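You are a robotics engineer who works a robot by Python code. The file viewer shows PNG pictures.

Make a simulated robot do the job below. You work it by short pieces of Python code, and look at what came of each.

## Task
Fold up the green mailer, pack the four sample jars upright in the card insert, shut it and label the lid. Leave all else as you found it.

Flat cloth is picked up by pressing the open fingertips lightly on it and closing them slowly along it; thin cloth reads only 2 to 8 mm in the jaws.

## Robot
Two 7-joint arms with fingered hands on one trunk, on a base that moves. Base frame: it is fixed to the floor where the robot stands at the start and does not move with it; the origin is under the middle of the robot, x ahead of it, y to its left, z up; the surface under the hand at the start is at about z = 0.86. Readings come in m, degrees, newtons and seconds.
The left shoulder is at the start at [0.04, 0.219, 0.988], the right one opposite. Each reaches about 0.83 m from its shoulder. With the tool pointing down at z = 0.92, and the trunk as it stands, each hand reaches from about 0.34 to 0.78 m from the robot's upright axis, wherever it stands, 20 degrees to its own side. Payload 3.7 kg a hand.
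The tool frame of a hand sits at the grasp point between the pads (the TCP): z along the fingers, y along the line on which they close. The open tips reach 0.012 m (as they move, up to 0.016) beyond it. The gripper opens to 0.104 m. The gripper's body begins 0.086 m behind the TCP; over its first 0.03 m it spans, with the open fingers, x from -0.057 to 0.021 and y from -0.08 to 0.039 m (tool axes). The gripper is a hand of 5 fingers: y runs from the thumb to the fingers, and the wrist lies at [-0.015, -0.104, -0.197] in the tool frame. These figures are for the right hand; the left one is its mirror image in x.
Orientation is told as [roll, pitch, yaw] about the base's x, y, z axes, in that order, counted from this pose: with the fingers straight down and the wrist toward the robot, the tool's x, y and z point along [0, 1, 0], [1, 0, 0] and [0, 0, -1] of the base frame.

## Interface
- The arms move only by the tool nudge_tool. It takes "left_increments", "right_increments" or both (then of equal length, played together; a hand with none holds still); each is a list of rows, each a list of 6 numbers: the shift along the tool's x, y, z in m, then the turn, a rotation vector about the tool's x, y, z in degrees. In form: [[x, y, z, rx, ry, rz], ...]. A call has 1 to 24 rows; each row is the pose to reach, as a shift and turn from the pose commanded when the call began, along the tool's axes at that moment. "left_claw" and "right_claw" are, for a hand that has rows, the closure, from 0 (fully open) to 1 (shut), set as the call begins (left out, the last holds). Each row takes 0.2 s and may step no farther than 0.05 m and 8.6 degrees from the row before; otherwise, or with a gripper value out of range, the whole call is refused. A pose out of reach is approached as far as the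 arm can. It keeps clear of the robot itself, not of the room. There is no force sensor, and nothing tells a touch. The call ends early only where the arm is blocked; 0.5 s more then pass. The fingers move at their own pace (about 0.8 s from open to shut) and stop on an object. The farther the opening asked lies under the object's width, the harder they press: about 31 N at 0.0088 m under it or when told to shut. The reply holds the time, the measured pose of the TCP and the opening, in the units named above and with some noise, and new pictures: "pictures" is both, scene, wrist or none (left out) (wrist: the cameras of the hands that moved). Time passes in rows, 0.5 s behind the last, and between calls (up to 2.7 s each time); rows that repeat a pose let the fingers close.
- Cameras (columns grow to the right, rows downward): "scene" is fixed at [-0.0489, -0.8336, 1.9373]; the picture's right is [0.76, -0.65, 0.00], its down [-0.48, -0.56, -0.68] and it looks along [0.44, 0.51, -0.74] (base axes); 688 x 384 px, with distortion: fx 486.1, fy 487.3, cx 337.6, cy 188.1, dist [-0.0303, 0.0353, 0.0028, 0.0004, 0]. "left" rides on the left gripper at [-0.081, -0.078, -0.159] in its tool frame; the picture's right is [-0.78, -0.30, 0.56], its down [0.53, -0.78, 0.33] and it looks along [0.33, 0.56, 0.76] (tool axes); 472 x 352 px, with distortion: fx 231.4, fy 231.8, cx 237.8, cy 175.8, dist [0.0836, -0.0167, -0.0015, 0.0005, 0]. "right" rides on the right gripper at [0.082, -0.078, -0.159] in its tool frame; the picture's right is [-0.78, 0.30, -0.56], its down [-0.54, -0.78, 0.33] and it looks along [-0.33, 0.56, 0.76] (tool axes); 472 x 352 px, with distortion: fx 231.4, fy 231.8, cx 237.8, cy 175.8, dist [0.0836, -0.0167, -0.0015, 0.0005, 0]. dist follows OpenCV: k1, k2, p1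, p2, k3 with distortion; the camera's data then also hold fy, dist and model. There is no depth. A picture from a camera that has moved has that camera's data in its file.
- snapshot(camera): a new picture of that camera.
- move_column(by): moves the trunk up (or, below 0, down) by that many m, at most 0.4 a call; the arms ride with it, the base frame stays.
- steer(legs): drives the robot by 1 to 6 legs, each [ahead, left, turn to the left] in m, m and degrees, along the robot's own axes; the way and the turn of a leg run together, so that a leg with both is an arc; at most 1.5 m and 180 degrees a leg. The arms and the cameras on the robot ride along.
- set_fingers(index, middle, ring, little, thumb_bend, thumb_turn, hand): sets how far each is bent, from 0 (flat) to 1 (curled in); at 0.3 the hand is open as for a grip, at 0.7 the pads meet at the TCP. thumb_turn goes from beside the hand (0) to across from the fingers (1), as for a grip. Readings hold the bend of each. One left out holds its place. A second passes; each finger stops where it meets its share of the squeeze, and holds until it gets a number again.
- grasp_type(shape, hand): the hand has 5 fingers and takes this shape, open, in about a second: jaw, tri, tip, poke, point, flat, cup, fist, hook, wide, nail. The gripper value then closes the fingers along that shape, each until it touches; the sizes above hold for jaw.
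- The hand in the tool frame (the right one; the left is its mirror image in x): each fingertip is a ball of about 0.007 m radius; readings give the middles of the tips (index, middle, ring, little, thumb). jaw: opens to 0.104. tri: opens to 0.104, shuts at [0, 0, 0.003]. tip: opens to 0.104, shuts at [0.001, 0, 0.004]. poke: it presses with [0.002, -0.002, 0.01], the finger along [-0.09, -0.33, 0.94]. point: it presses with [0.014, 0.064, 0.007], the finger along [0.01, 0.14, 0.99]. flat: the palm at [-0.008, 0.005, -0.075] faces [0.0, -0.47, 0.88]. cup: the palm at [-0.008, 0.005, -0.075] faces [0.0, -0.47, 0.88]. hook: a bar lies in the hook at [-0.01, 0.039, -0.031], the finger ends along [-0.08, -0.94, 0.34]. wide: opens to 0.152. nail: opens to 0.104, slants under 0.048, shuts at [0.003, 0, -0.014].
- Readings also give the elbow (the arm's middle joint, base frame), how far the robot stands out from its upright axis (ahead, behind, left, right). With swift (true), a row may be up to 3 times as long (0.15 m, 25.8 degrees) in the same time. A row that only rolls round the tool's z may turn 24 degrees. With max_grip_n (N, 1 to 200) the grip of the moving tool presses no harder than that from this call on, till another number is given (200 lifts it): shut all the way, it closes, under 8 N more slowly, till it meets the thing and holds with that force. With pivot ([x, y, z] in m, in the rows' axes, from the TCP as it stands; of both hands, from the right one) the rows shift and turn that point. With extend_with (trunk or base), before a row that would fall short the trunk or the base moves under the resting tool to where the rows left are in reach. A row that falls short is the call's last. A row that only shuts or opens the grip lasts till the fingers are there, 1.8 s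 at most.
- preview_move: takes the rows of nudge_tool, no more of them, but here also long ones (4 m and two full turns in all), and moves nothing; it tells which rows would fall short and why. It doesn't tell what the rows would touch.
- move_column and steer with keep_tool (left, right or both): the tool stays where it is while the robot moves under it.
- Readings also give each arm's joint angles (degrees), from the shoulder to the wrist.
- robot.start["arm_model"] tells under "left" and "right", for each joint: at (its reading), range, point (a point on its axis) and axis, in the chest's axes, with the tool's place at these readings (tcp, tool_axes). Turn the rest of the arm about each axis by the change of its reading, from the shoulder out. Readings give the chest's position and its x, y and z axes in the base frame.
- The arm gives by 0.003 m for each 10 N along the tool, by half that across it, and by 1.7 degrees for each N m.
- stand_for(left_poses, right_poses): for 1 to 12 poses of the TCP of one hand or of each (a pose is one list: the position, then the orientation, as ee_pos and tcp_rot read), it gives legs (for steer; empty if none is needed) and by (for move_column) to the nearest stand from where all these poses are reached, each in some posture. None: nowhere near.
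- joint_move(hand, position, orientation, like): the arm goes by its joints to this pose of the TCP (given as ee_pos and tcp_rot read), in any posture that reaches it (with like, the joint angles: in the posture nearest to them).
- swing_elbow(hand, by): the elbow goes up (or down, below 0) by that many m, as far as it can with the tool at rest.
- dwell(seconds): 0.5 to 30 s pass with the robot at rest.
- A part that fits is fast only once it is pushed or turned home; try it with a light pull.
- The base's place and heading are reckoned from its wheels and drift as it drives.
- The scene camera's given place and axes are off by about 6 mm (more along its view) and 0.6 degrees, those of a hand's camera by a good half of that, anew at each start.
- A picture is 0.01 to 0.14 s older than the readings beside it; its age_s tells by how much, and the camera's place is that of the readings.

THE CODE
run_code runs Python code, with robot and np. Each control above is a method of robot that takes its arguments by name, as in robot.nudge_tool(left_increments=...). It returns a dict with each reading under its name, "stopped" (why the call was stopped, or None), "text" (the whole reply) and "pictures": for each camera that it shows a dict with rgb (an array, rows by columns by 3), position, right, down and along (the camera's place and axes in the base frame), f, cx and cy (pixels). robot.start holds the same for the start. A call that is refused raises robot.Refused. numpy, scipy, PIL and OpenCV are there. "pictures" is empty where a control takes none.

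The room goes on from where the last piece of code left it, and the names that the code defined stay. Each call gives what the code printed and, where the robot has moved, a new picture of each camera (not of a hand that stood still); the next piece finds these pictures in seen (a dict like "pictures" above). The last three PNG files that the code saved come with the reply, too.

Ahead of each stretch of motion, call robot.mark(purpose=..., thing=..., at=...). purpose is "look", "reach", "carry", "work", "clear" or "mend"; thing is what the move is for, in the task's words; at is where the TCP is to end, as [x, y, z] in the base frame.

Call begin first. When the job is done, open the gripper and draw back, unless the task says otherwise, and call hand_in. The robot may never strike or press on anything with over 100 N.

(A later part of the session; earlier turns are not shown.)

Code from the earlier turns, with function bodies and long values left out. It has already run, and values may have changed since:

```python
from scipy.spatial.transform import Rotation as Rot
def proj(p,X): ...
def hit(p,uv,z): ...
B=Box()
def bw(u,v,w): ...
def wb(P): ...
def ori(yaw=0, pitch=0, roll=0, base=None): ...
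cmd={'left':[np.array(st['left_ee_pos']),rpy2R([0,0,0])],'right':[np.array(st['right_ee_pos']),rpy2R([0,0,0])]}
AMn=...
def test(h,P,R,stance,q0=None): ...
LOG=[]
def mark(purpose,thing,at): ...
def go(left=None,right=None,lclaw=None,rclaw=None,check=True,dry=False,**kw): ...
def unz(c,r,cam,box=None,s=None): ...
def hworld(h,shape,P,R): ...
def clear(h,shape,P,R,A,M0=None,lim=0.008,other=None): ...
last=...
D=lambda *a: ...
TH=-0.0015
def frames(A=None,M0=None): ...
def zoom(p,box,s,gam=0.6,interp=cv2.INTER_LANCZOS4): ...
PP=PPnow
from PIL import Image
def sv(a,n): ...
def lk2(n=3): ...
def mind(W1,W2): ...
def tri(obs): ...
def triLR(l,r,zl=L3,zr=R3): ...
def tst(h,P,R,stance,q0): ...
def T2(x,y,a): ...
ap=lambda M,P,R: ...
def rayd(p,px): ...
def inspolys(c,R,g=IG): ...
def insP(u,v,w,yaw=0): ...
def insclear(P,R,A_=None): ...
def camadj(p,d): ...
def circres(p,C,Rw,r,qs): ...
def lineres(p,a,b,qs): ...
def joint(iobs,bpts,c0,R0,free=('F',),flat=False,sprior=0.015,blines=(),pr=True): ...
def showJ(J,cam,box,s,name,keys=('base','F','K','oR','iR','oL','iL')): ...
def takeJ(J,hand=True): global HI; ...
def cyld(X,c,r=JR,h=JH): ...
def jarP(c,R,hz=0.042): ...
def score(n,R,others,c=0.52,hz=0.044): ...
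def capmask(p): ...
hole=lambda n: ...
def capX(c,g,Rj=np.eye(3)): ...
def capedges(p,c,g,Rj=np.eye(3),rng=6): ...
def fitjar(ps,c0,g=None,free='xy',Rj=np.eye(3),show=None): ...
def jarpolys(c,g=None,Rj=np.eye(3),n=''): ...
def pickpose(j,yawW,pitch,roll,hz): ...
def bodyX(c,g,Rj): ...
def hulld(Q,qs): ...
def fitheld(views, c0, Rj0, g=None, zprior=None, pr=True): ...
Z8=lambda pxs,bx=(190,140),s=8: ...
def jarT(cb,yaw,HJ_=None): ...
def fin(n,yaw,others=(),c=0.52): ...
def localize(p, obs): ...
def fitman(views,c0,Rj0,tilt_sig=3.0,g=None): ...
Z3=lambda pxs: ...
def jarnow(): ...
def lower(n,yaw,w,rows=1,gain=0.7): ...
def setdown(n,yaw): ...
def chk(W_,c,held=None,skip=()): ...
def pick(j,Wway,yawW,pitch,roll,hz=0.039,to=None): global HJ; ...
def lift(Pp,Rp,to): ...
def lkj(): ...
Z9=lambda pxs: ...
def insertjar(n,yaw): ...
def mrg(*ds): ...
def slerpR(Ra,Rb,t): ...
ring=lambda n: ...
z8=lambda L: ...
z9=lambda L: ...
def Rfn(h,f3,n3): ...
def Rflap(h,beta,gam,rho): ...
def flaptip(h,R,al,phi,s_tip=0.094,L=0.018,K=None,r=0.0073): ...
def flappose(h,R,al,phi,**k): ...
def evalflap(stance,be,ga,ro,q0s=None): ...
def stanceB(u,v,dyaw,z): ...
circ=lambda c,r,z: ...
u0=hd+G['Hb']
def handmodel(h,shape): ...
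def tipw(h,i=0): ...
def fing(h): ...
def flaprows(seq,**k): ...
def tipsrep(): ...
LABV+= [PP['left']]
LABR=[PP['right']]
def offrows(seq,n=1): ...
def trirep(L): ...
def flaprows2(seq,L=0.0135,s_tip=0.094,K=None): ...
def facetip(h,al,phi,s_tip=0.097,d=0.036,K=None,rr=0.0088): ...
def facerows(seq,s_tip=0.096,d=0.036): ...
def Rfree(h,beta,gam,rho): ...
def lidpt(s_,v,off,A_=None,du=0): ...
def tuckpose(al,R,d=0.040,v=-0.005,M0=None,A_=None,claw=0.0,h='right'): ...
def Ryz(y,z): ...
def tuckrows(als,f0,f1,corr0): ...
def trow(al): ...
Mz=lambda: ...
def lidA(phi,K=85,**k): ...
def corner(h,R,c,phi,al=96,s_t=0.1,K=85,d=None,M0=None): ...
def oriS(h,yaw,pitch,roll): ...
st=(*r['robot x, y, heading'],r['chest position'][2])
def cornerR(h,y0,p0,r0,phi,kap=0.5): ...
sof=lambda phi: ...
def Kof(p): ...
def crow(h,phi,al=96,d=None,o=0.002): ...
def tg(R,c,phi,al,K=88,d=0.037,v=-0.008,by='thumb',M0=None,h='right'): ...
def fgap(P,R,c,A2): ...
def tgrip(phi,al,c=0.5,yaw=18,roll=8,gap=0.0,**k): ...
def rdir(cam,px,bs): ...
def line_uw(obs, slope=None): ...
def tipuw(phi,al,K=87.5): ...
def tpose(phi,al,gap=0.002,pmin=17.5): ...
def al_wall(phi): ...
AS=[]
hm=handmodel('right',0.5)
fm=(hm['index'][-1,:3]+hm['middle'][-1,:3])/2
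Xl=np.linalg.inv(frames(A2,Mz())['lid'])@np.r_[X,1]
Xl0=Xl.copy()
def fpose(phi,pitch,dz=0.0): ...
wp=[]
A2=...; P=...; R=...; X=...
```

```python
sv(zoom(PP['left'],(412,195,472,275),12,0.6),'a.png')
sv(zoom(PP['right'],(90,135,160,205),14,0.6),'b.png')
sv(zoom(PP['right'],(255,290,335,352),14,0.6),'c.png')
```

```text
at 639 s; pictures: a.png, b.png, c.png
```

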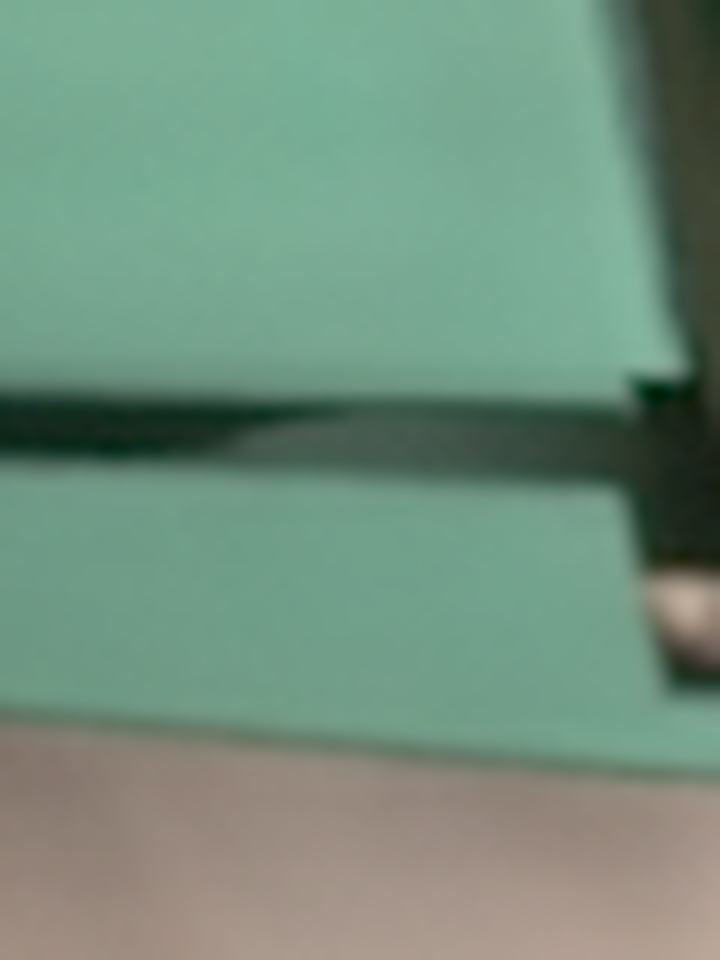

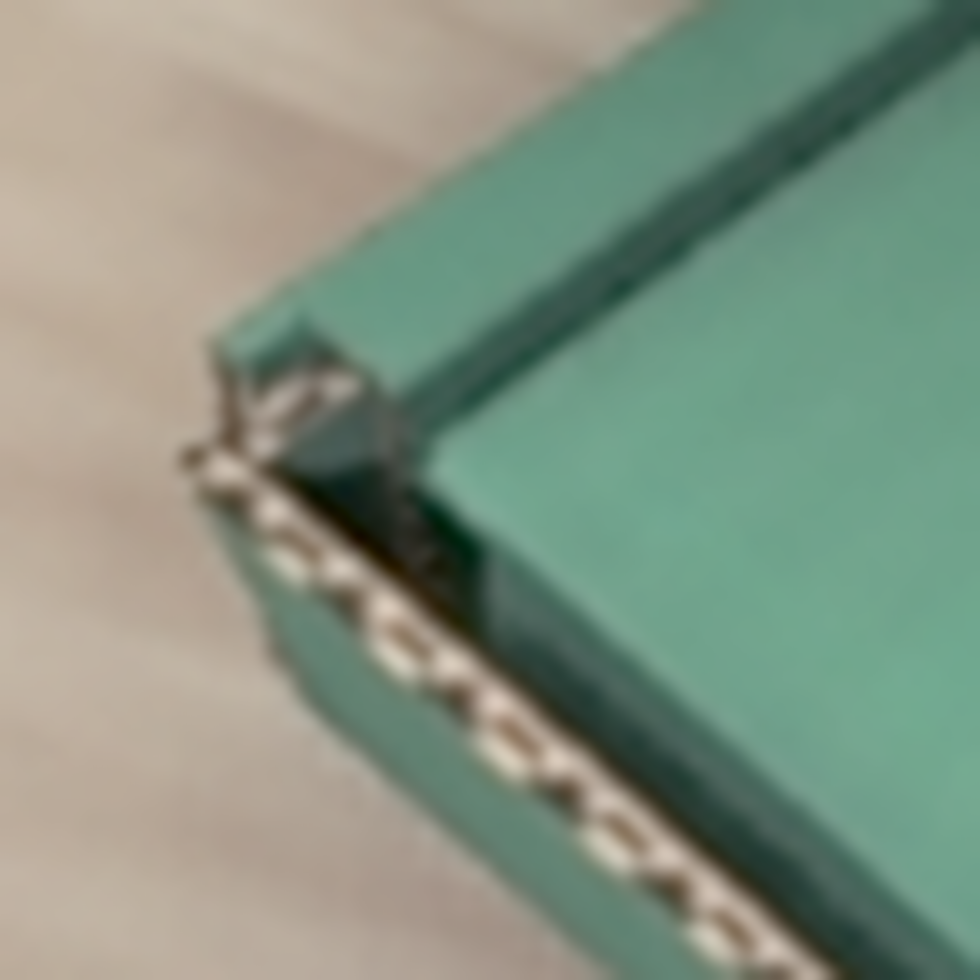

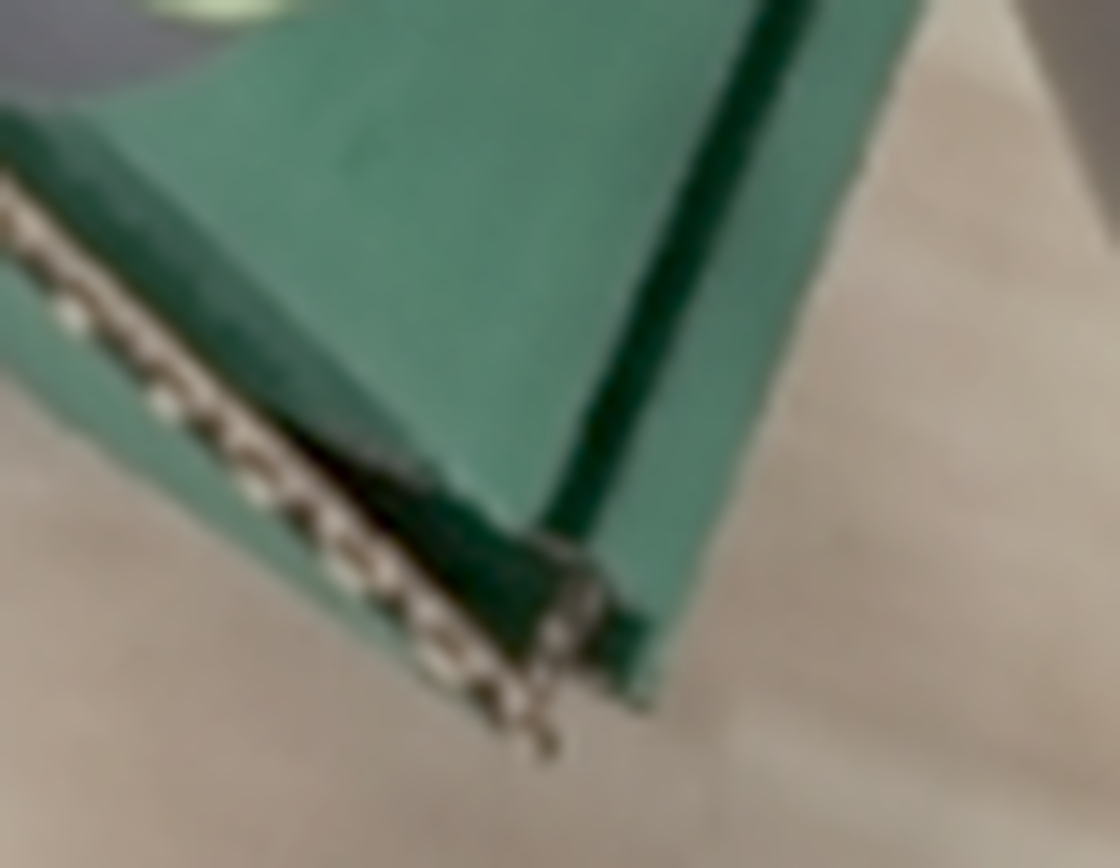

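```python
def tri2(a,b):
    r_=tri([(PP['left'],unz(a[0],a[1],'left',(412,195),12)),(PP['right'],unz(b[0],b[1],'right',(90,135),14))]); return wb(r_[0]).round(4),r_[1]
print('lid corner',tri2((632,410),(428,448)),tri2((688,378),(440,490)))
print('strip inner corner',tri2((622,487),(392,398)))
print('strip/outer notch',tri2((668,695),(305,312)))
print('back lid', triLR((678,676),(672,262)), )
print(wb(triLR((678,676),(672,262))[0]))
```

```text
lid corner (array([-0.0697,  0.098 ,  0.0692]), [1.1, 1.1]) (array([-0.0708,  0.0965,  0.067 ]), [0.8, 0.8])
strip inner corner (array([-0.0694,  0.1007,  0.071 ]), [1.3, 1.3])
strip/outer notch (array([-0.0695,  0.107 ,  0.0713]), [1.1, 1.1])
back lid (array([0.69160482, 0.12514375, 0.93626441]), [1.3, 1.3])
[0.06114634 0.10164888 0.07516441]
at 639 s; pictures: none, as the robot has not moved
```

```python
LABR.append(PP['right']); LABV.append(PP['left'])
X0=np.array([0.86,-0.35,0.92])
def crop(p,X,r=40,s=6,g=0.8):
    c=np.ravel(proj(p,X)); x0=int(np.clip(c[0]-r,0,p['rgb'].shape[1]-2*r)); y0=int(np.clip(c[1]-r,0,p['rgb'].shape[0]-2*r))
    return zoom(p,(x0,y0,x0+2*r,y0+2*r),s,g),(x0,y0)
ALL=[('L',i,p) for i,p in enumerate(LABV)]+[('R',i,p) for i,p in enumerate(LABR)]
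for n,i,p in ALL: print(n,i,np.round(p['position'],3),np.round(np.ravel(proj(p,X0))),round(np.linalg.norm(X0-p['position']),2))
ims=[np.asarray(crop(p,X0,45,4)[0]) for n,i,p in ALL]
while len(ims)%4: ims.append(ims[0]*0)
Image.fromarray(np.vstack([np.hstack(ims[i:i+4]) for i in range(0,len(ims),4)])).save('a.png')
```

```text
L 0 [0.635 0.331 1.209] [338.  13.] 0.77
L 1 [0.565 0.309 1.21 ] [320.  -8.] 0.78
L 2 [0.536 0.288 1.2  ] [383. 116.] 0.77
L 3 [0.596 0.387 1.172] [191. -16.] 0.82
L 4 [0.673 0.279 1.238] [235.  91.] 0.73
L 5 [0.573 0.248 1.166] [214. 110.] 0.71
L 6 [0.583 0.205 1.064] [123.  81.] 0.64
L 7 [0.583 0.203 1.065] [123.  81.] 0.64
R 0 [ 0.383 -0.063  1.202] [248. -22.] 0.62
R 1 [0.476 0.104 1.252] [304. 254.] 0.68
R 2 [0.486 0.18  1.174] [393. 146.] 0.7
R 3 [0.486 0.18  1.174] [393. 146.] 0.7
R 4 [0.512 0.171 1.132] [444. 121.] 0.66
R 5 [0.512 0.172 1.123] [453. 115.] 0.66
at 639 s; pictures: a.png
```

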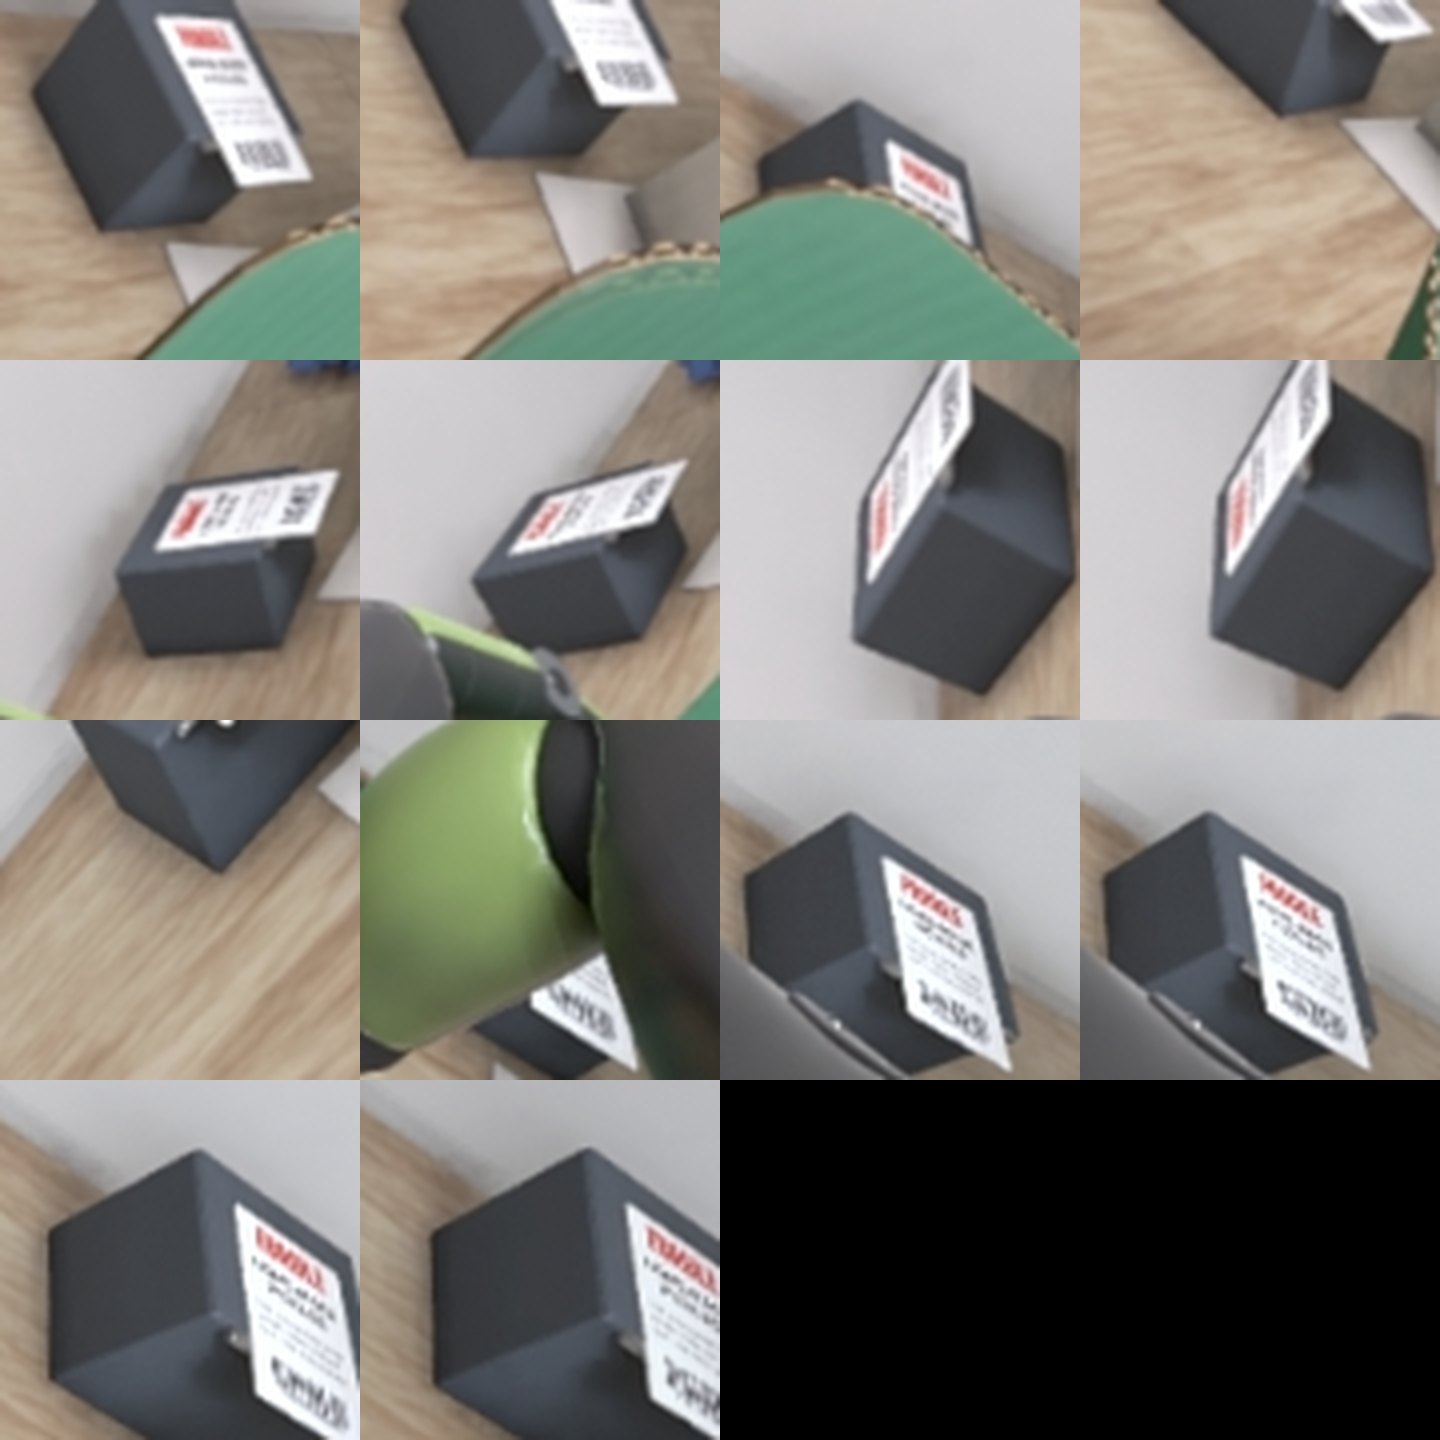

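```python
OFFS=[crop(p,X0,45,4)[1] for n,i,p in ALL]
def tl(k,x,y):
    r_,c_=divmod(k,4); return (ALL[k][2],np.array([OFFS[k][0]+(x-360*c_+0.5)/4-0.5,OFFS[k][1]+(y-360*r_+0.5)/4-0.5]))
obs={'hl':[tl(0,157,16),tl(4,155,551),tl(5,508,556),tl(6,869,584),tl(10,881,856),tl(12,235,1203)],
'hr':[tl(0,243,22),tl(4,187,489),tl(5,553,494),tl(6,866,495),tl(10,966,907),tl(12,340,1272)],
'br':[tl(0,312,181),tl(1,678,103),tl(4,339,471),tl(5,687,460),tl(10,1011,1071),tl(9,637,1070)],
'bl':[tl(0,241,186),tl(1,598,106),tl(4,315,536),tl(5,654,522),tl(6,972,420),tl(10,907,1012),tl(12,256,1395)],
'tfl':[tl(4,119,574),tl(5,473,579),tl(6,853,638),tl(10,851,811),tl(12,199,1150)],
'tnl':[tl(0,196,138),tl(4,255,558),tl(6,943,497),tl(10,870,948),tl(12,219,1315),tl(8,158,741)],
'bnl':[tl(0,104,231),tl(4,281,646),tl(6,1075,575),tl(12,51,1378),tl(8,220,873)],
'bfl':[tl(0,33,92),tl(4,146,656),tl(6,985,695),tl(10,745,877),tl(12,50,1231),tl(8,120,805)]}
LP={}
for k,v in obs.items():
    r_=tri(v); LP[k]=r_[0]; print(k,r_[0].round(4),r_[1])
for a,b in (('hl','hr'),('bl','br'),('hl','bl'),('hr','br'),('tfl','tnl'),('bfl','bnl')):
    d=LP[b]-LP[a]; print(a,b,round(np.linalg.norm(d),4),np.round(d,4),round(np.degrees(np.arctan2(d[1],d[0])),1))
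```

```text
hl [ 0.875  -0.3191  0.9328] [1.8, 2.4, 1.2, 0.7, 1.3, 0.6]
hr [ 0.8545 -0.3797  0.9404] [1.8, 4.3, 4.9, 3.6, 4.3, 1.0]
br [ 0.7452 -0.3638  0.937 ] [3.1, 0.9, 3.0, 2.2, 1.7, 3.2]
bl [ 0.7597 -0.2965  0.9324] [2.2, 1.2, 1.4, 1.2, 0.7, 0.9, 0.7]
tfl [ 0.896  -0.2958  0.9346] [1.2, 1.6, 0.7, 0.9, 0.2]
tnl [ 0.7965 -0.2818  0.9336] [1.5, 1.8, 2.5, 2.3, 1.2, 3.5]
bnl [ 0.796  -0.2791  0.8648] [2.4, 3.4, 1.9, 1.5, 1.9]
bfl [ 0.901  -0.2992  0.8627] [2.6, 3.1, 2.5, 1.9, 1.9, 4.2]
hl hr 0.0644 [-0.0205 -0.0606  0.0076] -108.7
bl br 0.069 [-0.0144 -0.0673  0.0046] -102.1
hl bl 0.1175 [-0.1153  0.0226 -0.0004] 168.9
hr br 0.1105 [-0.1093  0.016  -0.0034] 171.7
tfl tnl 0.1004 [-0.0995  0.014  -0.001 ] 172.0
bfl bnl 0.1069 [-0.105   0.0201  0.0021] 169.2
at 639 s; pictures: none, as the robot has not moved
```

```python
def f3(p,x,y): return (p,np.array([(x+0.5)/3-0.5,(y+0.5)/3-0.5]))
r_=tri([tl(1,537,173),tl(3,1340,121),f3(LABR[5],1263,492),f3(LABR[4],1245,504),f3(LABV[7],499,204),tl(8,318,790)]); print('plate corner',r_[0].round(3),r_[1])
r_=tri([tl(1,627,195),f3(LABR[5],1350,565),f3(LABR[4],1330,577),f3(LABV[7],507,111)]); print('strut foot',r_[0].round(3),r_[1])
for h in ('left','right'): print(h,AMn[h]['rng'].tolist(),np.round(AMn[h]['at']))
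for c in (0.5,0.8,1.0):
    hm=handmodel('left',('tri',c)); print(c,{k:np.round(v[[0,len(v)//3,2*len(v)//3,-1]],3).tolist() for k,v in hm.items() if k in('thumb','index','middle','ring','little')})
print(np.round(hm['palm'],3))
print(len(LOG))
sv(zoom(PP['scene'],(370,120,570,370),5,1.0),'a.png')
sv(zoom(LABR[0],(0,0,472,352),3,1.0),'b.png')
```

```text
plate corner [ 0.77  -0.329  0.867] [0.7, 3.5, 4.0, 0.7, 1.7, 2.6]
strut foot [ 0.734 -0.402  0.868] [1.6, 2.4, 0.7, 1.2]
left [[-66.0, 170.0], [-23.0, 147.0], [-147.0, 147.0], [2.0, 144.0], [-164.0, 164.0], [-115.0, 115.0], [-172.0, 172.0]] [ 107.   54.  -50.  105.   84. -115.   46.]
right [[-66.0, 170.0], [-23.0, 147.0], [-147.0, 147.0], [2.0, 144.0], [-164.0, 164.0], [-115.0, 115.0], [-172.0, 172.0]] [ 106.   29.  -64.   77. -111.  100. -139.]
0.5 {'thumb': [[-0.004, -0.022, -0.095, 0.016], [-0.003, -0.029, -0.063, 0.016], [-0.0, -0.036, -0.029, 0.01], [-0.0, -0.034, 0.005, 0.007]], 'index': [[-0.007, 0.033, -0.068, 0.01], [-0.006, 0.041, -0.032, 0.009], [-0.006, 0.037, -0.01, 0.008], [-0.006, 0.032, 0.006, 0.007]], 'middle': [[0.011, 0.034, -0.071, 0.01], [0.011, 0.041, -0.031, 0.009], [0.011, 0.037, -0.009, 0.008], [0.011, 0.032, 0.006, 0.007]], 'ring': [[0.027, 0.033, -0.068, 0.01], [0.027, 0.016, -0.031, 0.009], [0.027, -0.005, -0.038, 0.008], [0.026, -0.007, -0.052, 0.007]], 'little': [[0.043, 0.028, -0.075, 0.01], [0.041, 0.01, -0.042, 0.009], [0.038, -0.007, -0.046, 0.008], [0.036, -0.01, -0.058, 0.007]]}
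0.8 {'thumb': [[-0.004, -0.022, -0.095, 0.016], [-0.003, -0.026, -0.062, 0.016], [-0.0, -0.027, -0.028, 0.01], [-0.0, -0.018, 0.006, 0.007]], 'index': [[-0.007, 0.033, -0.068, 0.01], [-0.006, 0.035, -0.03, 0.009], [-0.006, 0.024, -0.009, 0.008], [-0.006, 0.017, 0.007, 0.007]], 'middle': [[0.011, 0.034, -0.071, 0.01], [0.011, 0.035, -0.03, 0.009], [0.011, 0.024, -0.008, 0.008], [0.011, 0.017, 0.007, 0.007]], 'ring': [[0.027, 0.033, -0.068, 0.01], [0.027, 0.016, -0.031, 0.009], [0.027, -0.005, -0.038, 0.008], [0.026, -0.007, -0.052, 0.007]], 'little': [[0.043, 0.028, -0.075, 0.01], [0.041, 0.01, -0.042, 0.009], [0.038, -0.007, -0.046, 0.008], [0.036, -0.01, -0.058, 0.007]]}
1.0 {'thumb': [[-0.004, -0.022, -0.095, 0.016], [-0.003, -0.024, -0.062, 0.016], [-0.0, -0.02, -0.028, 0.01], [-0.0, -0.007, 0.006, 0.007]], 'index': [[-0.007, 0.033, -0.068, 0.01], [-0.006, 0.031, -0.029, 0.009], [-0.006, 0.016, -0.008, 0.008], [-0.006, 0.006, 0.007, 0.007]], 'middle': [[0.011, 0.034, -0.071, 0.01], [0.011, 0.031, -0.029, 0.009], [0.011, 0.016, -0.008, 0.008], [0.011, 0.006, 0.008, 0.007]], 'ring': [[0.027, 0.033, -0.068, 0.01], [0.027, 0.016, -0.031, 0.009], [0.027, -0.005, -0.038, 0.008], [0.026, -0.007, -0.052, 0.007]], 'little': [[0.043, 0.028, -0.075, 0.01], [0.041, 0.01, -0.042, 0.009], [0.038, -0.007, -0.046, 0.008], [0.036, -0.01, -0.058, 0.007]]}
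[[-0.007  0.029 -0.076  0.016]
 [-0.007  0.012 -0.087  0.016]
 [-0.007 -0.005 -0.097  0.016]
 [-0.007 -0.022 -0.107  0.016]
 [-0.007 -0.039 -0.117  0.016]
 [ 0.01   0.029 -0.076  0.016]
 [ 0.01   0.012 -0.087  0.016]
 [ 0.01  -0.005 -0.097  0.016]
 [ 0.01  -0.022 -0.107  0.016]
 [ 0.01  -0.039 -0.117  0.016]
 [ 0.026  0.029 -0.076  0.016]
 [ 0.026  0.012 -0.087  0.016]
 [ 0.026 -0.005 -0.097  0.016]
 [ 0.026 -0.022 -0.107  0.016]
 [ 0.026 -0.039 -0.117  0.016]
 [ 0.042  0.029 -0.076  0.016]
 [ 0.042  0.012 -0.087  0.016]
 [ 0.042 -0.005 -0.097  0.016]
 [ 0.042 -0.022 -0.107  0.016]
 [ 0.042 -0.039 -0.117  0.016]
 [-0.    -0.055 -0.115  0.018]
 [ 0.03  -0.055 -0.115  0.018]]
785
at 639 s; pictures: a.png, b.png
```

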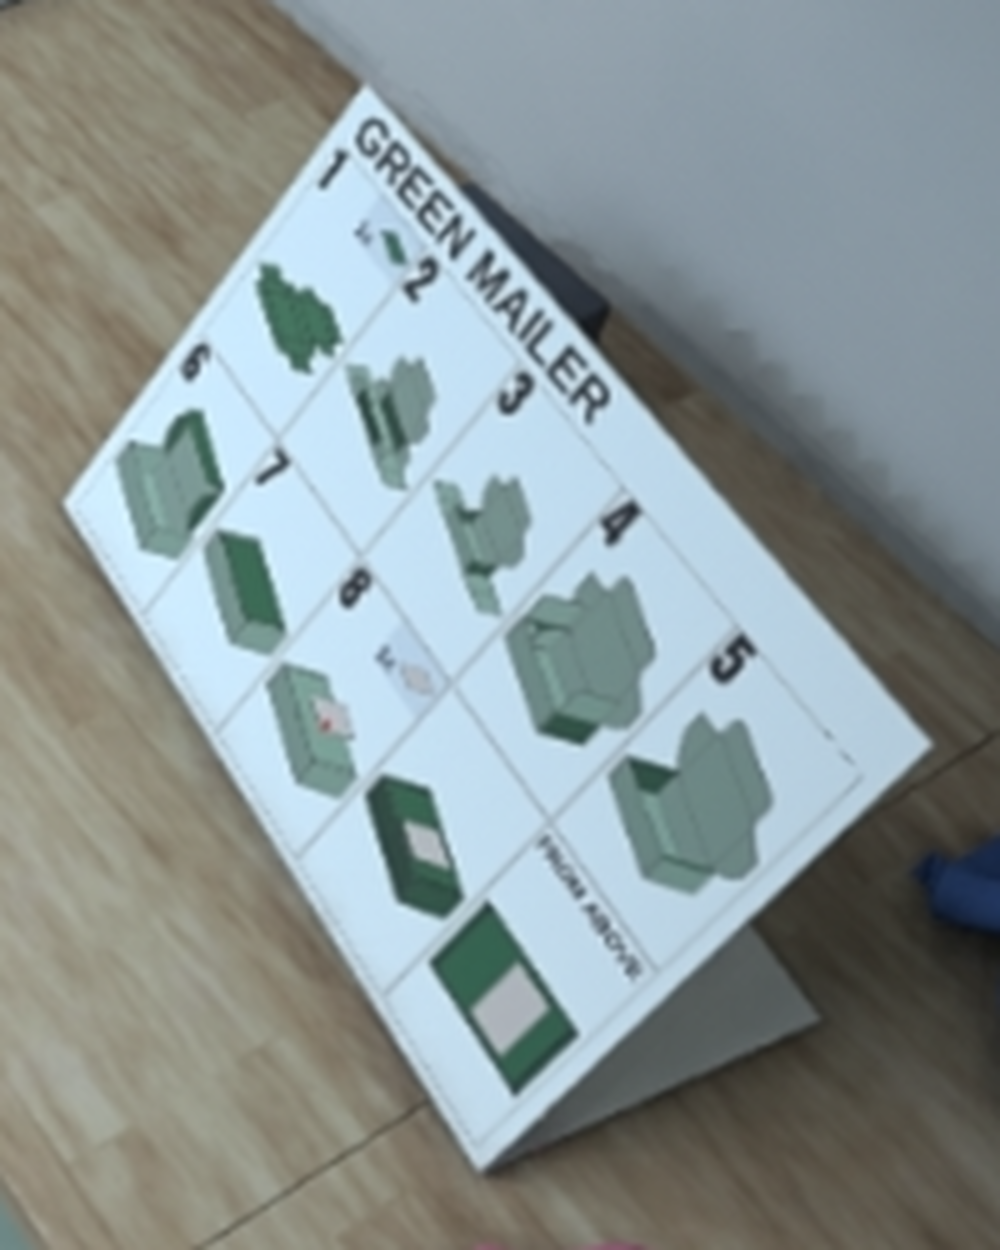

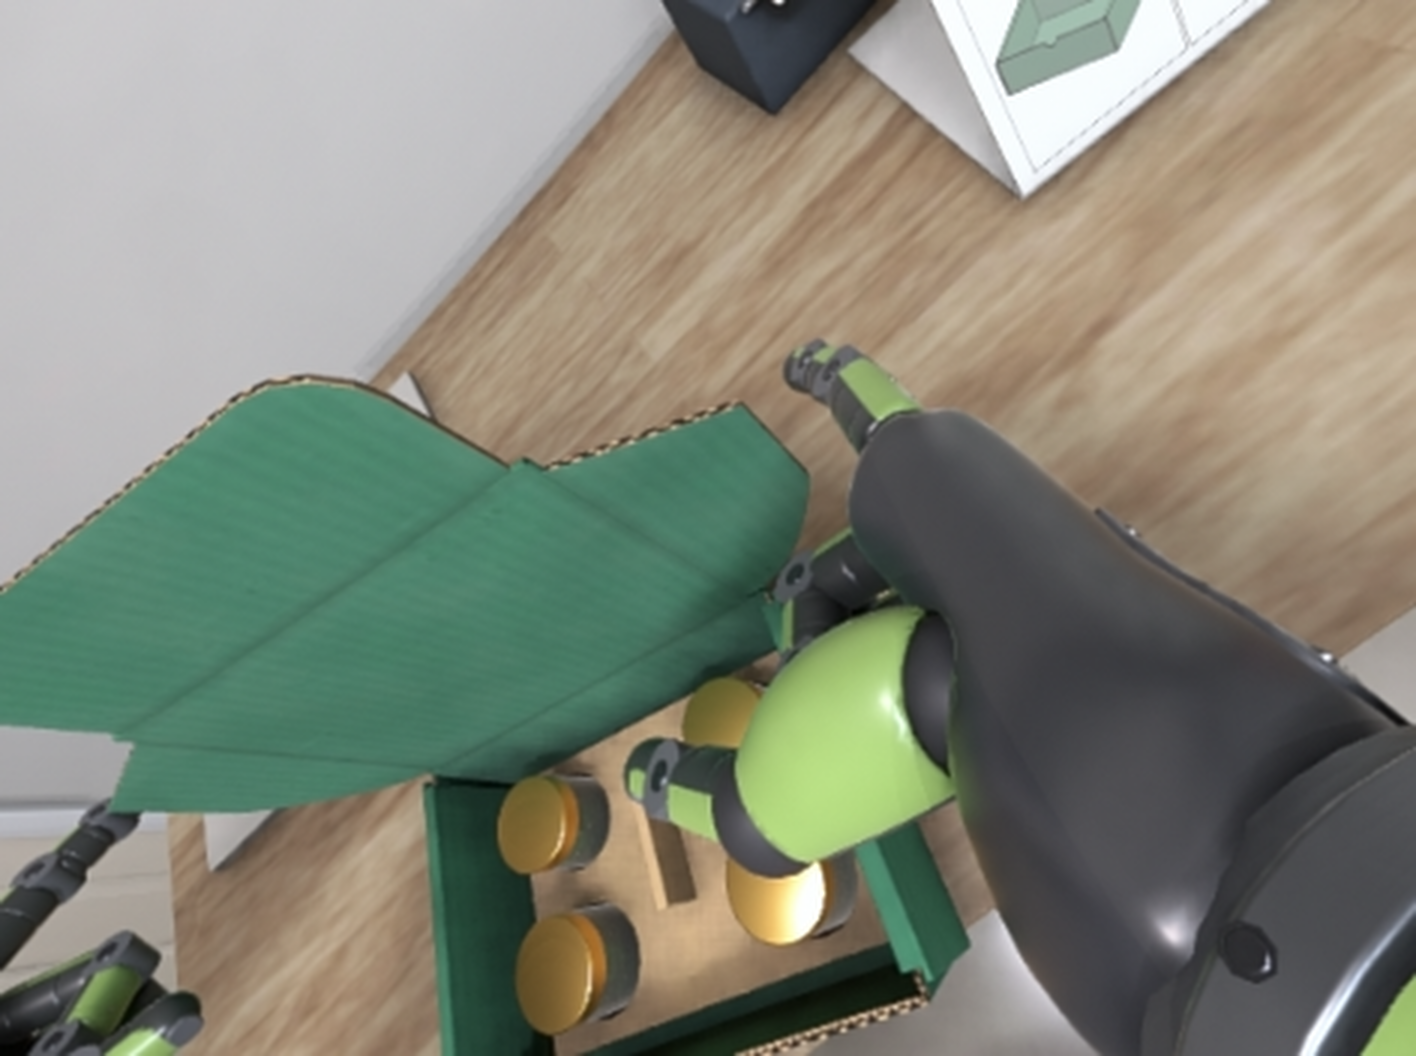

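```python
p0=robot.start['pictures']['scene']
sv(zoom(p0,(360,115,570,370),5,1.0),'a.png')
sv(zoom(PP['scene'],(360,115,570,370),5,1.0),'b.png')
Image.fromarray(np.vstack([p0['rgb'],PP['scene']['rgb']])).resize((688*2,384*4),Image.BICUBIC).save('c.png')
```

```text
at 639 s; pictures: a.png, b.png, c.png
```

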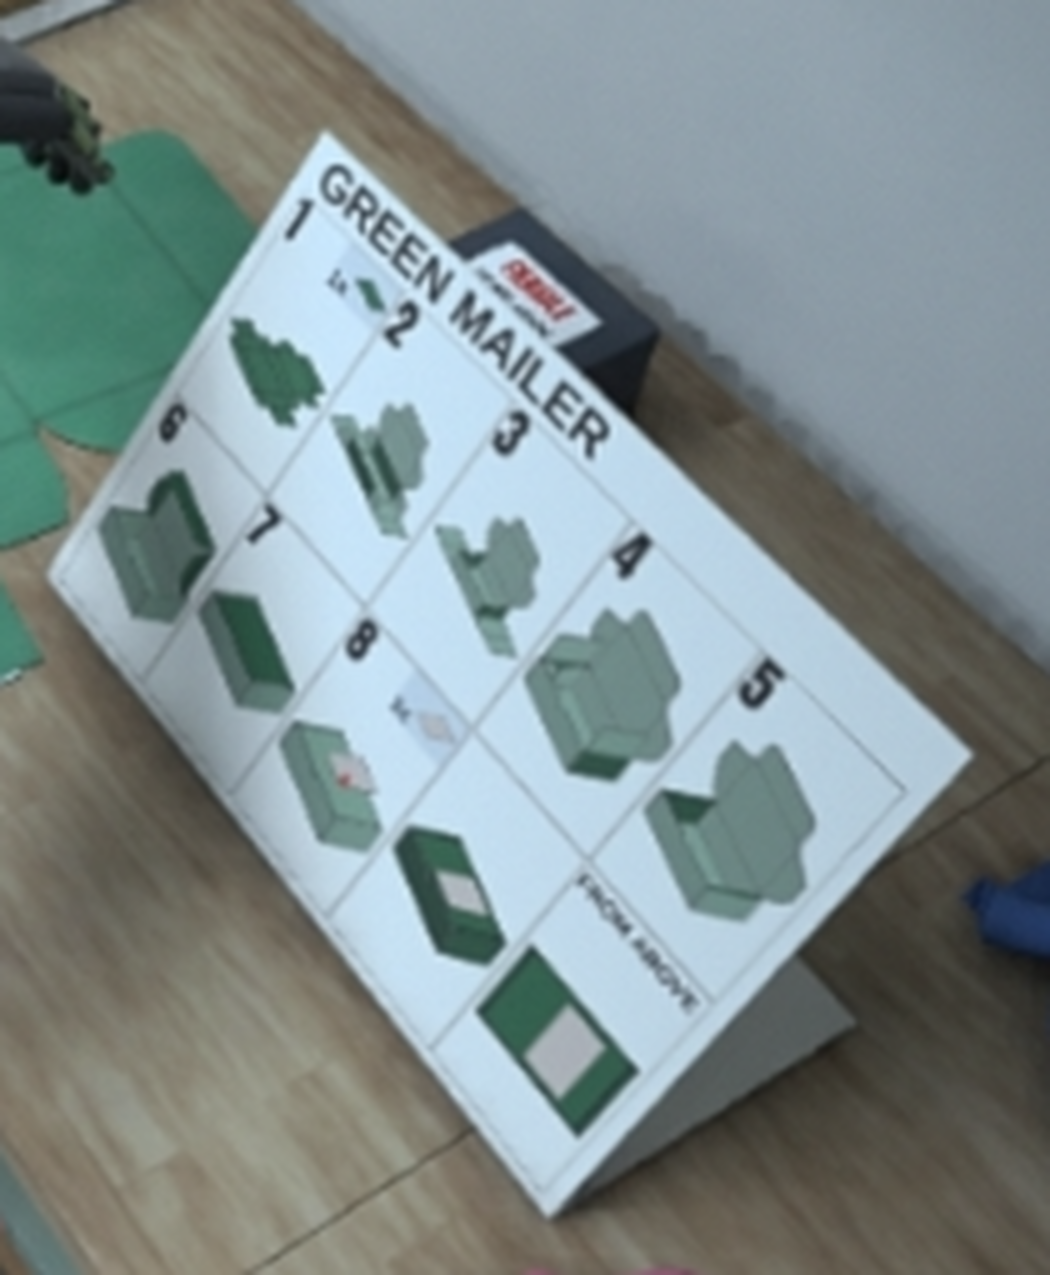

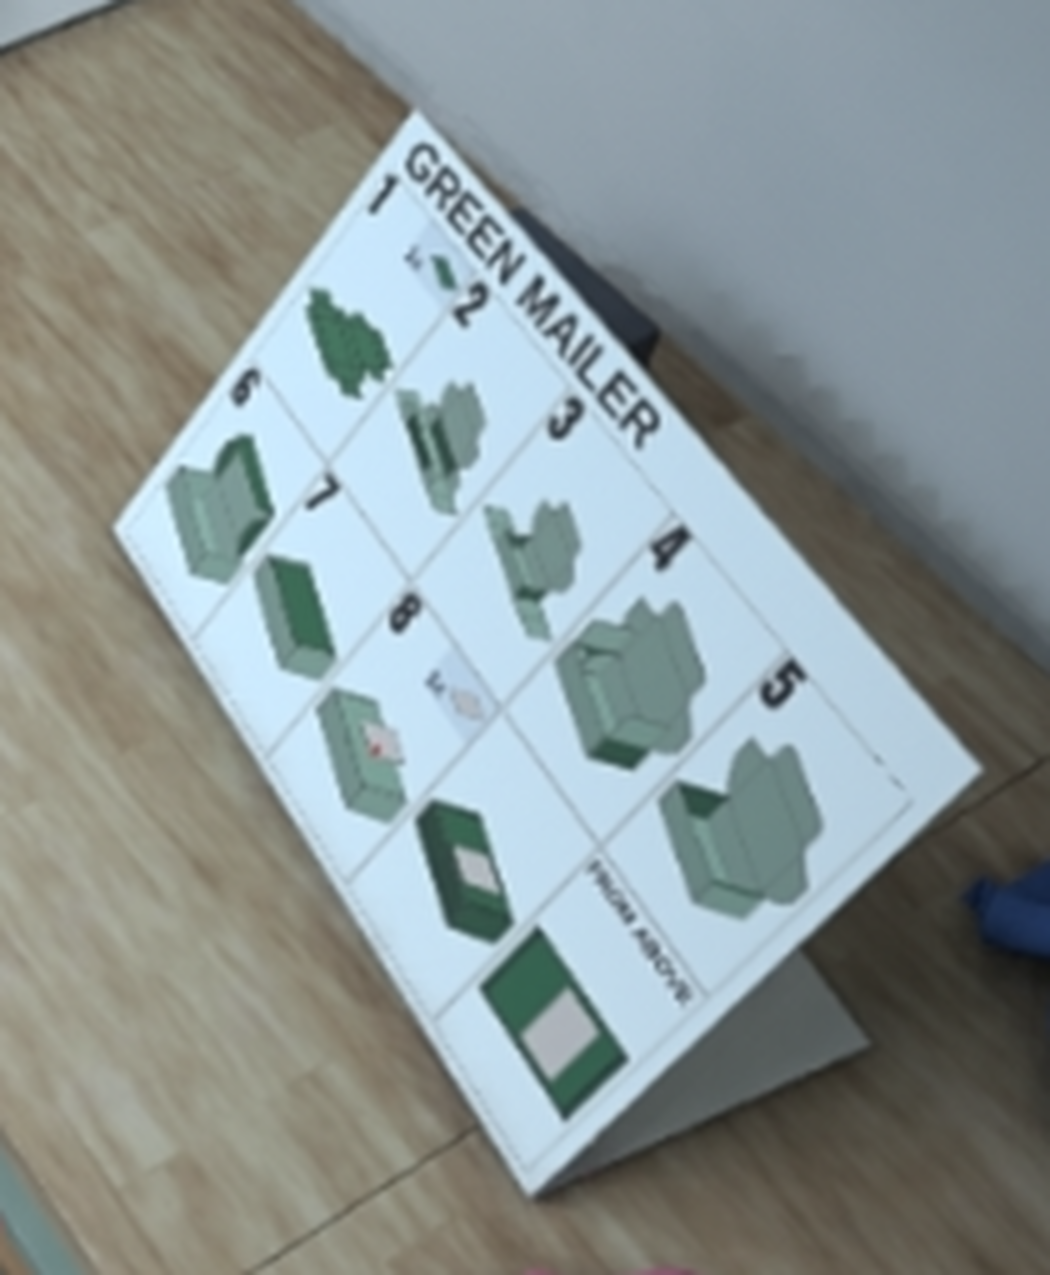

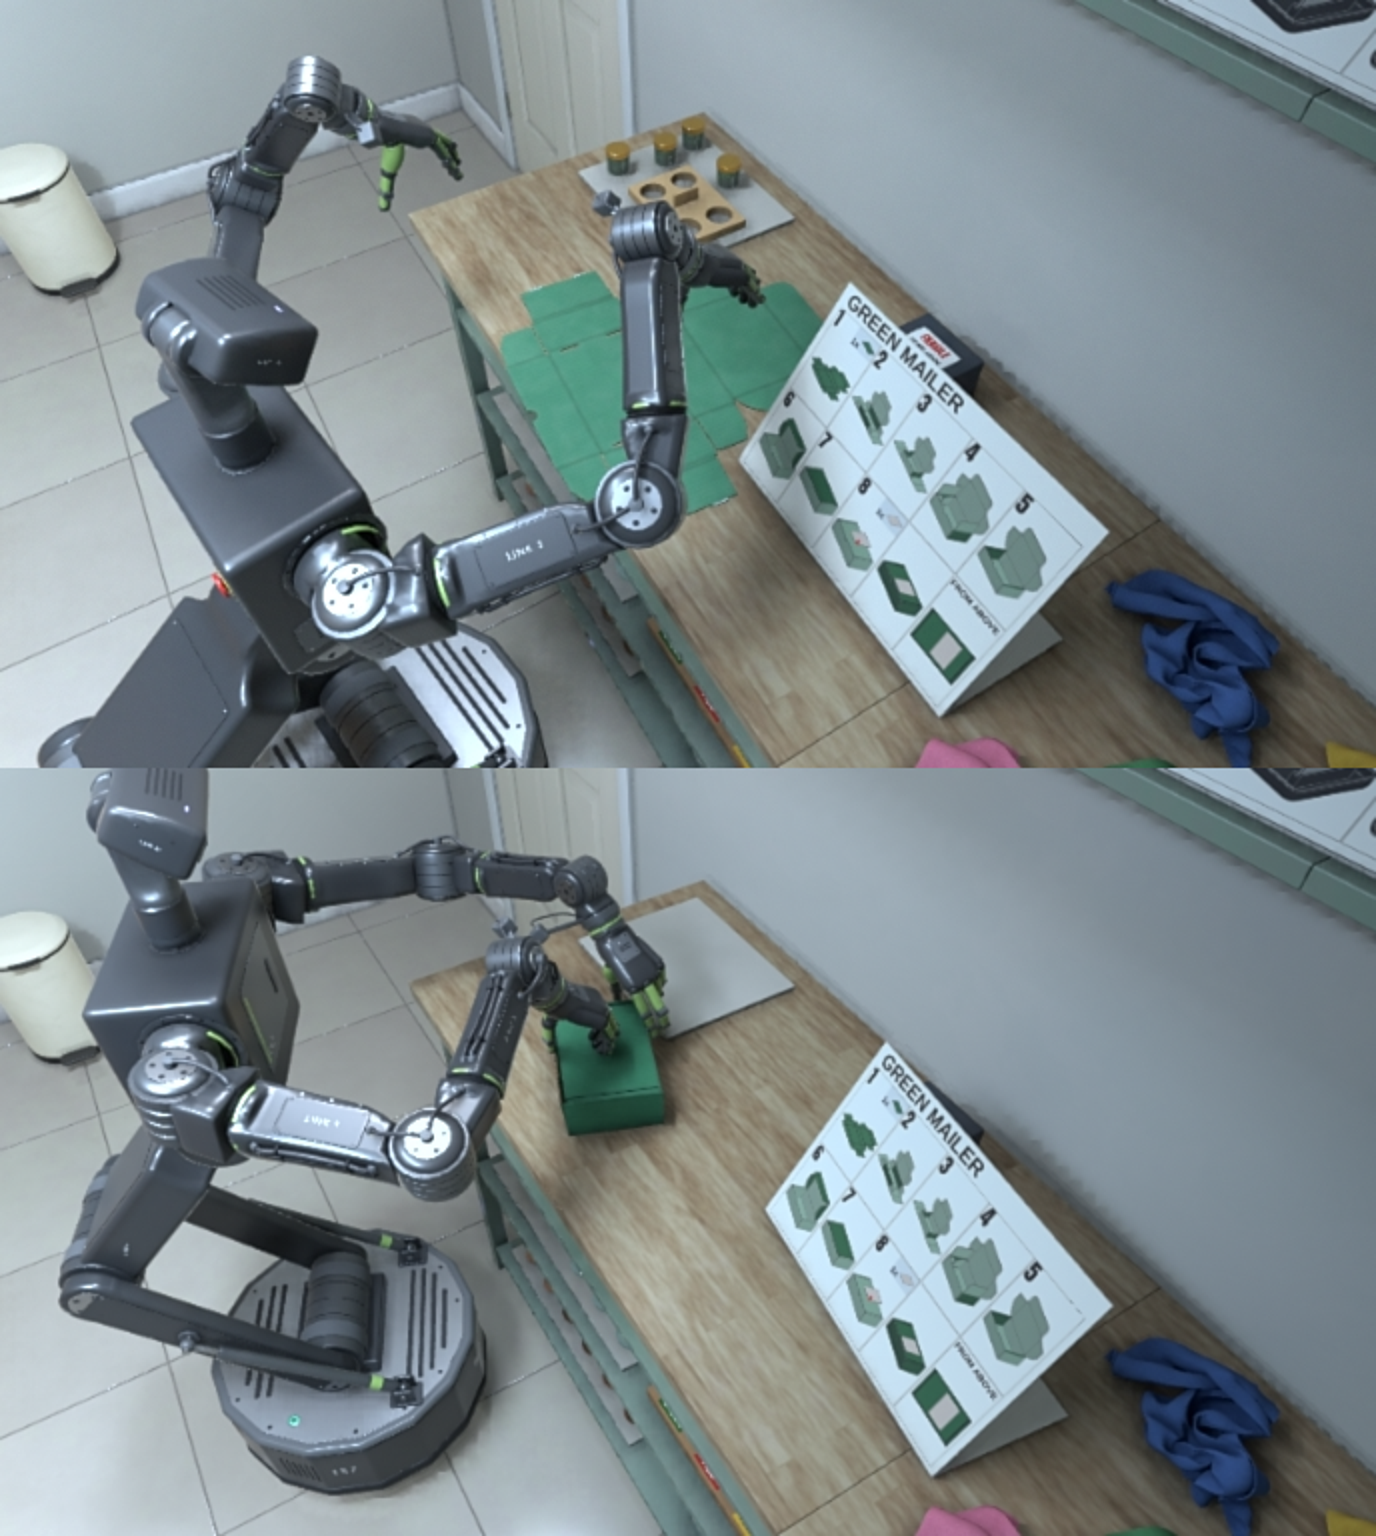

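```python
sc=PP['scene']
def sz(p,x,y,z): return hit(p,unz(x,y,'scene',(360,115),5),z)
pS=dict(sc); pS0=dict(sc); 
for nm,a,b,z in (('BL',(48,578),(112,528),0.862),('BR',(552,1218),(535,1197),0.862),('TL',(323,130),(415,108),1.124),('TR',(973,756),(985,770),1.124),('footR',(858,1023),(872,1042),0.862)):
    X1,X2=sz(sc,*a,z),sz(sc,*b,z); print(nm,np.round(X1,3),np.round(X2,3),np.round(X2-X1,3))
def Rzy(zv,yv):
    zv=np.array(zv,float); zv/=np.linalg.norm(zv); yv=np.array(yv,float); yv-=zv*(yv@zv); yv/=np.linalg.norm(yv); return np.c_[np.cross(yv,zv),yv,zv]
azv=lambda a,el=0:np.array([np.cos(np.radians(a))*np.cos(np.radians(el)),np.sin(np.radians(a))*np.cos(np.radians(el)),np.sin(np.radians(el))])
Rhook=Rzy(azv(-100,-20),azv(-10,-10)); Phook=np.array([0.64,-0.285,0.945])
Rpick=Rzy(azv(-60),(0,0,-1)); Ppick=np.array([0.762,-0.308,0.934])
Rt=Rot.from_rotvec(azv(B.yaw+90)*24,degrees=True).as_matrix()
Rplace=Rt@Rzy(azv(B.yaw-50),(0,0,-1)); Pplace=bw(-0.035,0.01,0.112)
Rpress=ori(50,-5,0); Ppress=bw(0.04,-0.03,0.085)
def pathq(h,keys,stn,q0,n=4):
    q=np.array(q0,float); out=[]
    for (P0,R0),(P1,R1) in zip(keys[:-1],keys[1:]):
        mgs=[]
        for f in np.arange(1,n+1)/n:
            q,e,mg,el=test(h,P0+(P1-P0)*f,slerpR(R0,R1,f),stn,q); mgs.append(mg if e<0.002 else -e*1000)
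        out.append((round(min(mgs)),q.round().astype(int).tolist(),el.round(2).tolist()))
    return out
qL=np.array(last['left_joint angles']); qR=np.array(last['right_joint angles'])
for stn in [(0.07,0.05,-25,1.118),(0.07,0.05,-40,1.118),(0.08,0.12,-40,1.118),(0.07,0.0,-33,1.118),(0.07,0.05,-33,1.22),(0.08,0.10,-50,1.2),(0.06,-0.05,-20,1.2)]:
    M=np.eye(4); T=T2(*stn[:3])@np.linalg.inv(T2(*st[:3])); P0,R0=ap(T,*cmd['left']); P0=P0+[0,0,0.1]
    print(stn)
    for o in pathq('left',[(P0,R0),(Phook,Rhook),(Ppick,Rpick),(Pplace,Rplace)],stn,qL): print('   ',o)
    P0,R0=ap(T,*cmd['right']); print('   R',pathq('right',[(P0,R0),(Ppress,Rpress)],stn,qR))
```

```text
BL [ 0.547 -0.272  0.862] [ 0.598 -0.27   0.862] [0.051 0.002 0.   ]
BR [ 0.472 -0.683  0.862] [ 0.474 -0.672  0.862] [0.002 0.011 0.   ]
TL [ 0.692 -0.297  1.124] [ 0.738 -0.316  1.124] [ 0.047 -0.019  0.   ]
TR [ 0.616 -0.709  1.124] [ 0.614 -0.716  1.124] [-0.002 -0.007  0.   ]
footR [ 0.658 -0.718  0.862] [ 0.655 -0.728  0.862] [-0.003 -0.01   0.   ]
(0.07, 0.05, -25, 1.118)
    (34, [51, 11, -44, 78, 33, -41, 94], [0.45, 0.17, 0.93])
    (7, [65, -16, 1, 34, 15, -52, 151], [0.42, 0.03, 1.01])
    (0, [41, 79, -34, 113, 116, -73, 158], [0.38, 0.49, 1.08])
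   R [(13, [91, -10, -85, 65, 71, -69, 36], [0.32, -0.23, 1.13])]
(0.07, 0.05, -40, 1.118)
    (47, [37, 24, -27, 95, 27, -49, 96], [0.46, 0.16, 0.9])
    (11, [53, -12, 22, 64, 3, -68, 144], [0.4, -0.02, 0.95])
    (-11, [-36, 64, 55, 121, 110, -87, 162], [0.38, 0.46, 1.01])
   R [(-92, [93, -23, -86, 47, 79, -63, 22], [0.27, -0.22, 1.14])]
(0.08, 0.12, -40, 1.118)
    (37, [44, 14, -31, 83, 21, -47, 98], [0.47, 0.17, 0.91])
    (7, [62, -16, 25, 46, -5, -56, 148], [0.41, 0.02, 0.99])
    (-12, [-27, 74, 38, 125, 108, -73, 171], [0.43, 0.51, 1.04])
   R [(3, [91, -20, -84, 55, 77, -65, 19], [0.27, -0.16, 1.13])]
(0.07, 0.0, -33, 1.118)
    (48, [39, 25, -32, 96, 33, -47, 94], [0.45, 0.16, 0.9])
    (12, [51, -11, 14, 66, 10, -70, 145], [0.4, -0.02, 0.94])
    (6, [-32, 69, 48, 115, 114, -87, 154], [0.35, 0.44, 1.03])
   R [(-73, [93, -23, -87, 49, 75, -65, 31], [0.3, -0.24, 1.14])]
(0.07, 0.05, -33, 1.22)
    (37, [35, 14, -32, 77, 28, -33, 85], [0.42, 0.16, 0.97])
    (11, [53, -12, 15, 40, 11, -46, 140], [0.41, 0.02, 1.05])
    (14, [-22, 68, 19, 115, 103, -71, 151], [0.36, 0.47, 1.11])
   R [(1, [76, -22, -85, 53, 60, -61, 28], [0.29, -0.19, 1.16])]
(0.08, 0.1, -50, 1.2)
    (42, [24, 19, -14, 90, 19, -41, 90], [0.44, 0.17, 0.93])
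    (11, [49, -12, 36, 62, -1, -57, 137], [0.39, -0.01, 1.01])
    (6, [-38, 44, 52, 127, 95, -87, 159], [0.37, 0.46, 1.02])
   R [(-143, [80, -23, -87, 45, 71, -59, 13], [0.23, -0.19, 1.15])]
(0.06, -0.05, -20, 1.2)
    (41, [40, 18, -43, 80, 46, -32, 77], [0.4, 0.15, 0.98])
    (14, [52, -9, -5, 43, 29, -51, 141], [0.4, 0.0, 1.03])
    (21, [18, 77, -21, 100, 116, -75, 136], [0.32, 0.42, 1.13])
   R [(1, [80, -22, -86, 52, 58, -65, 40], [0.33, -0.24, 1.15])]
at 639 s; pictures: none, as the robot has not moved
```

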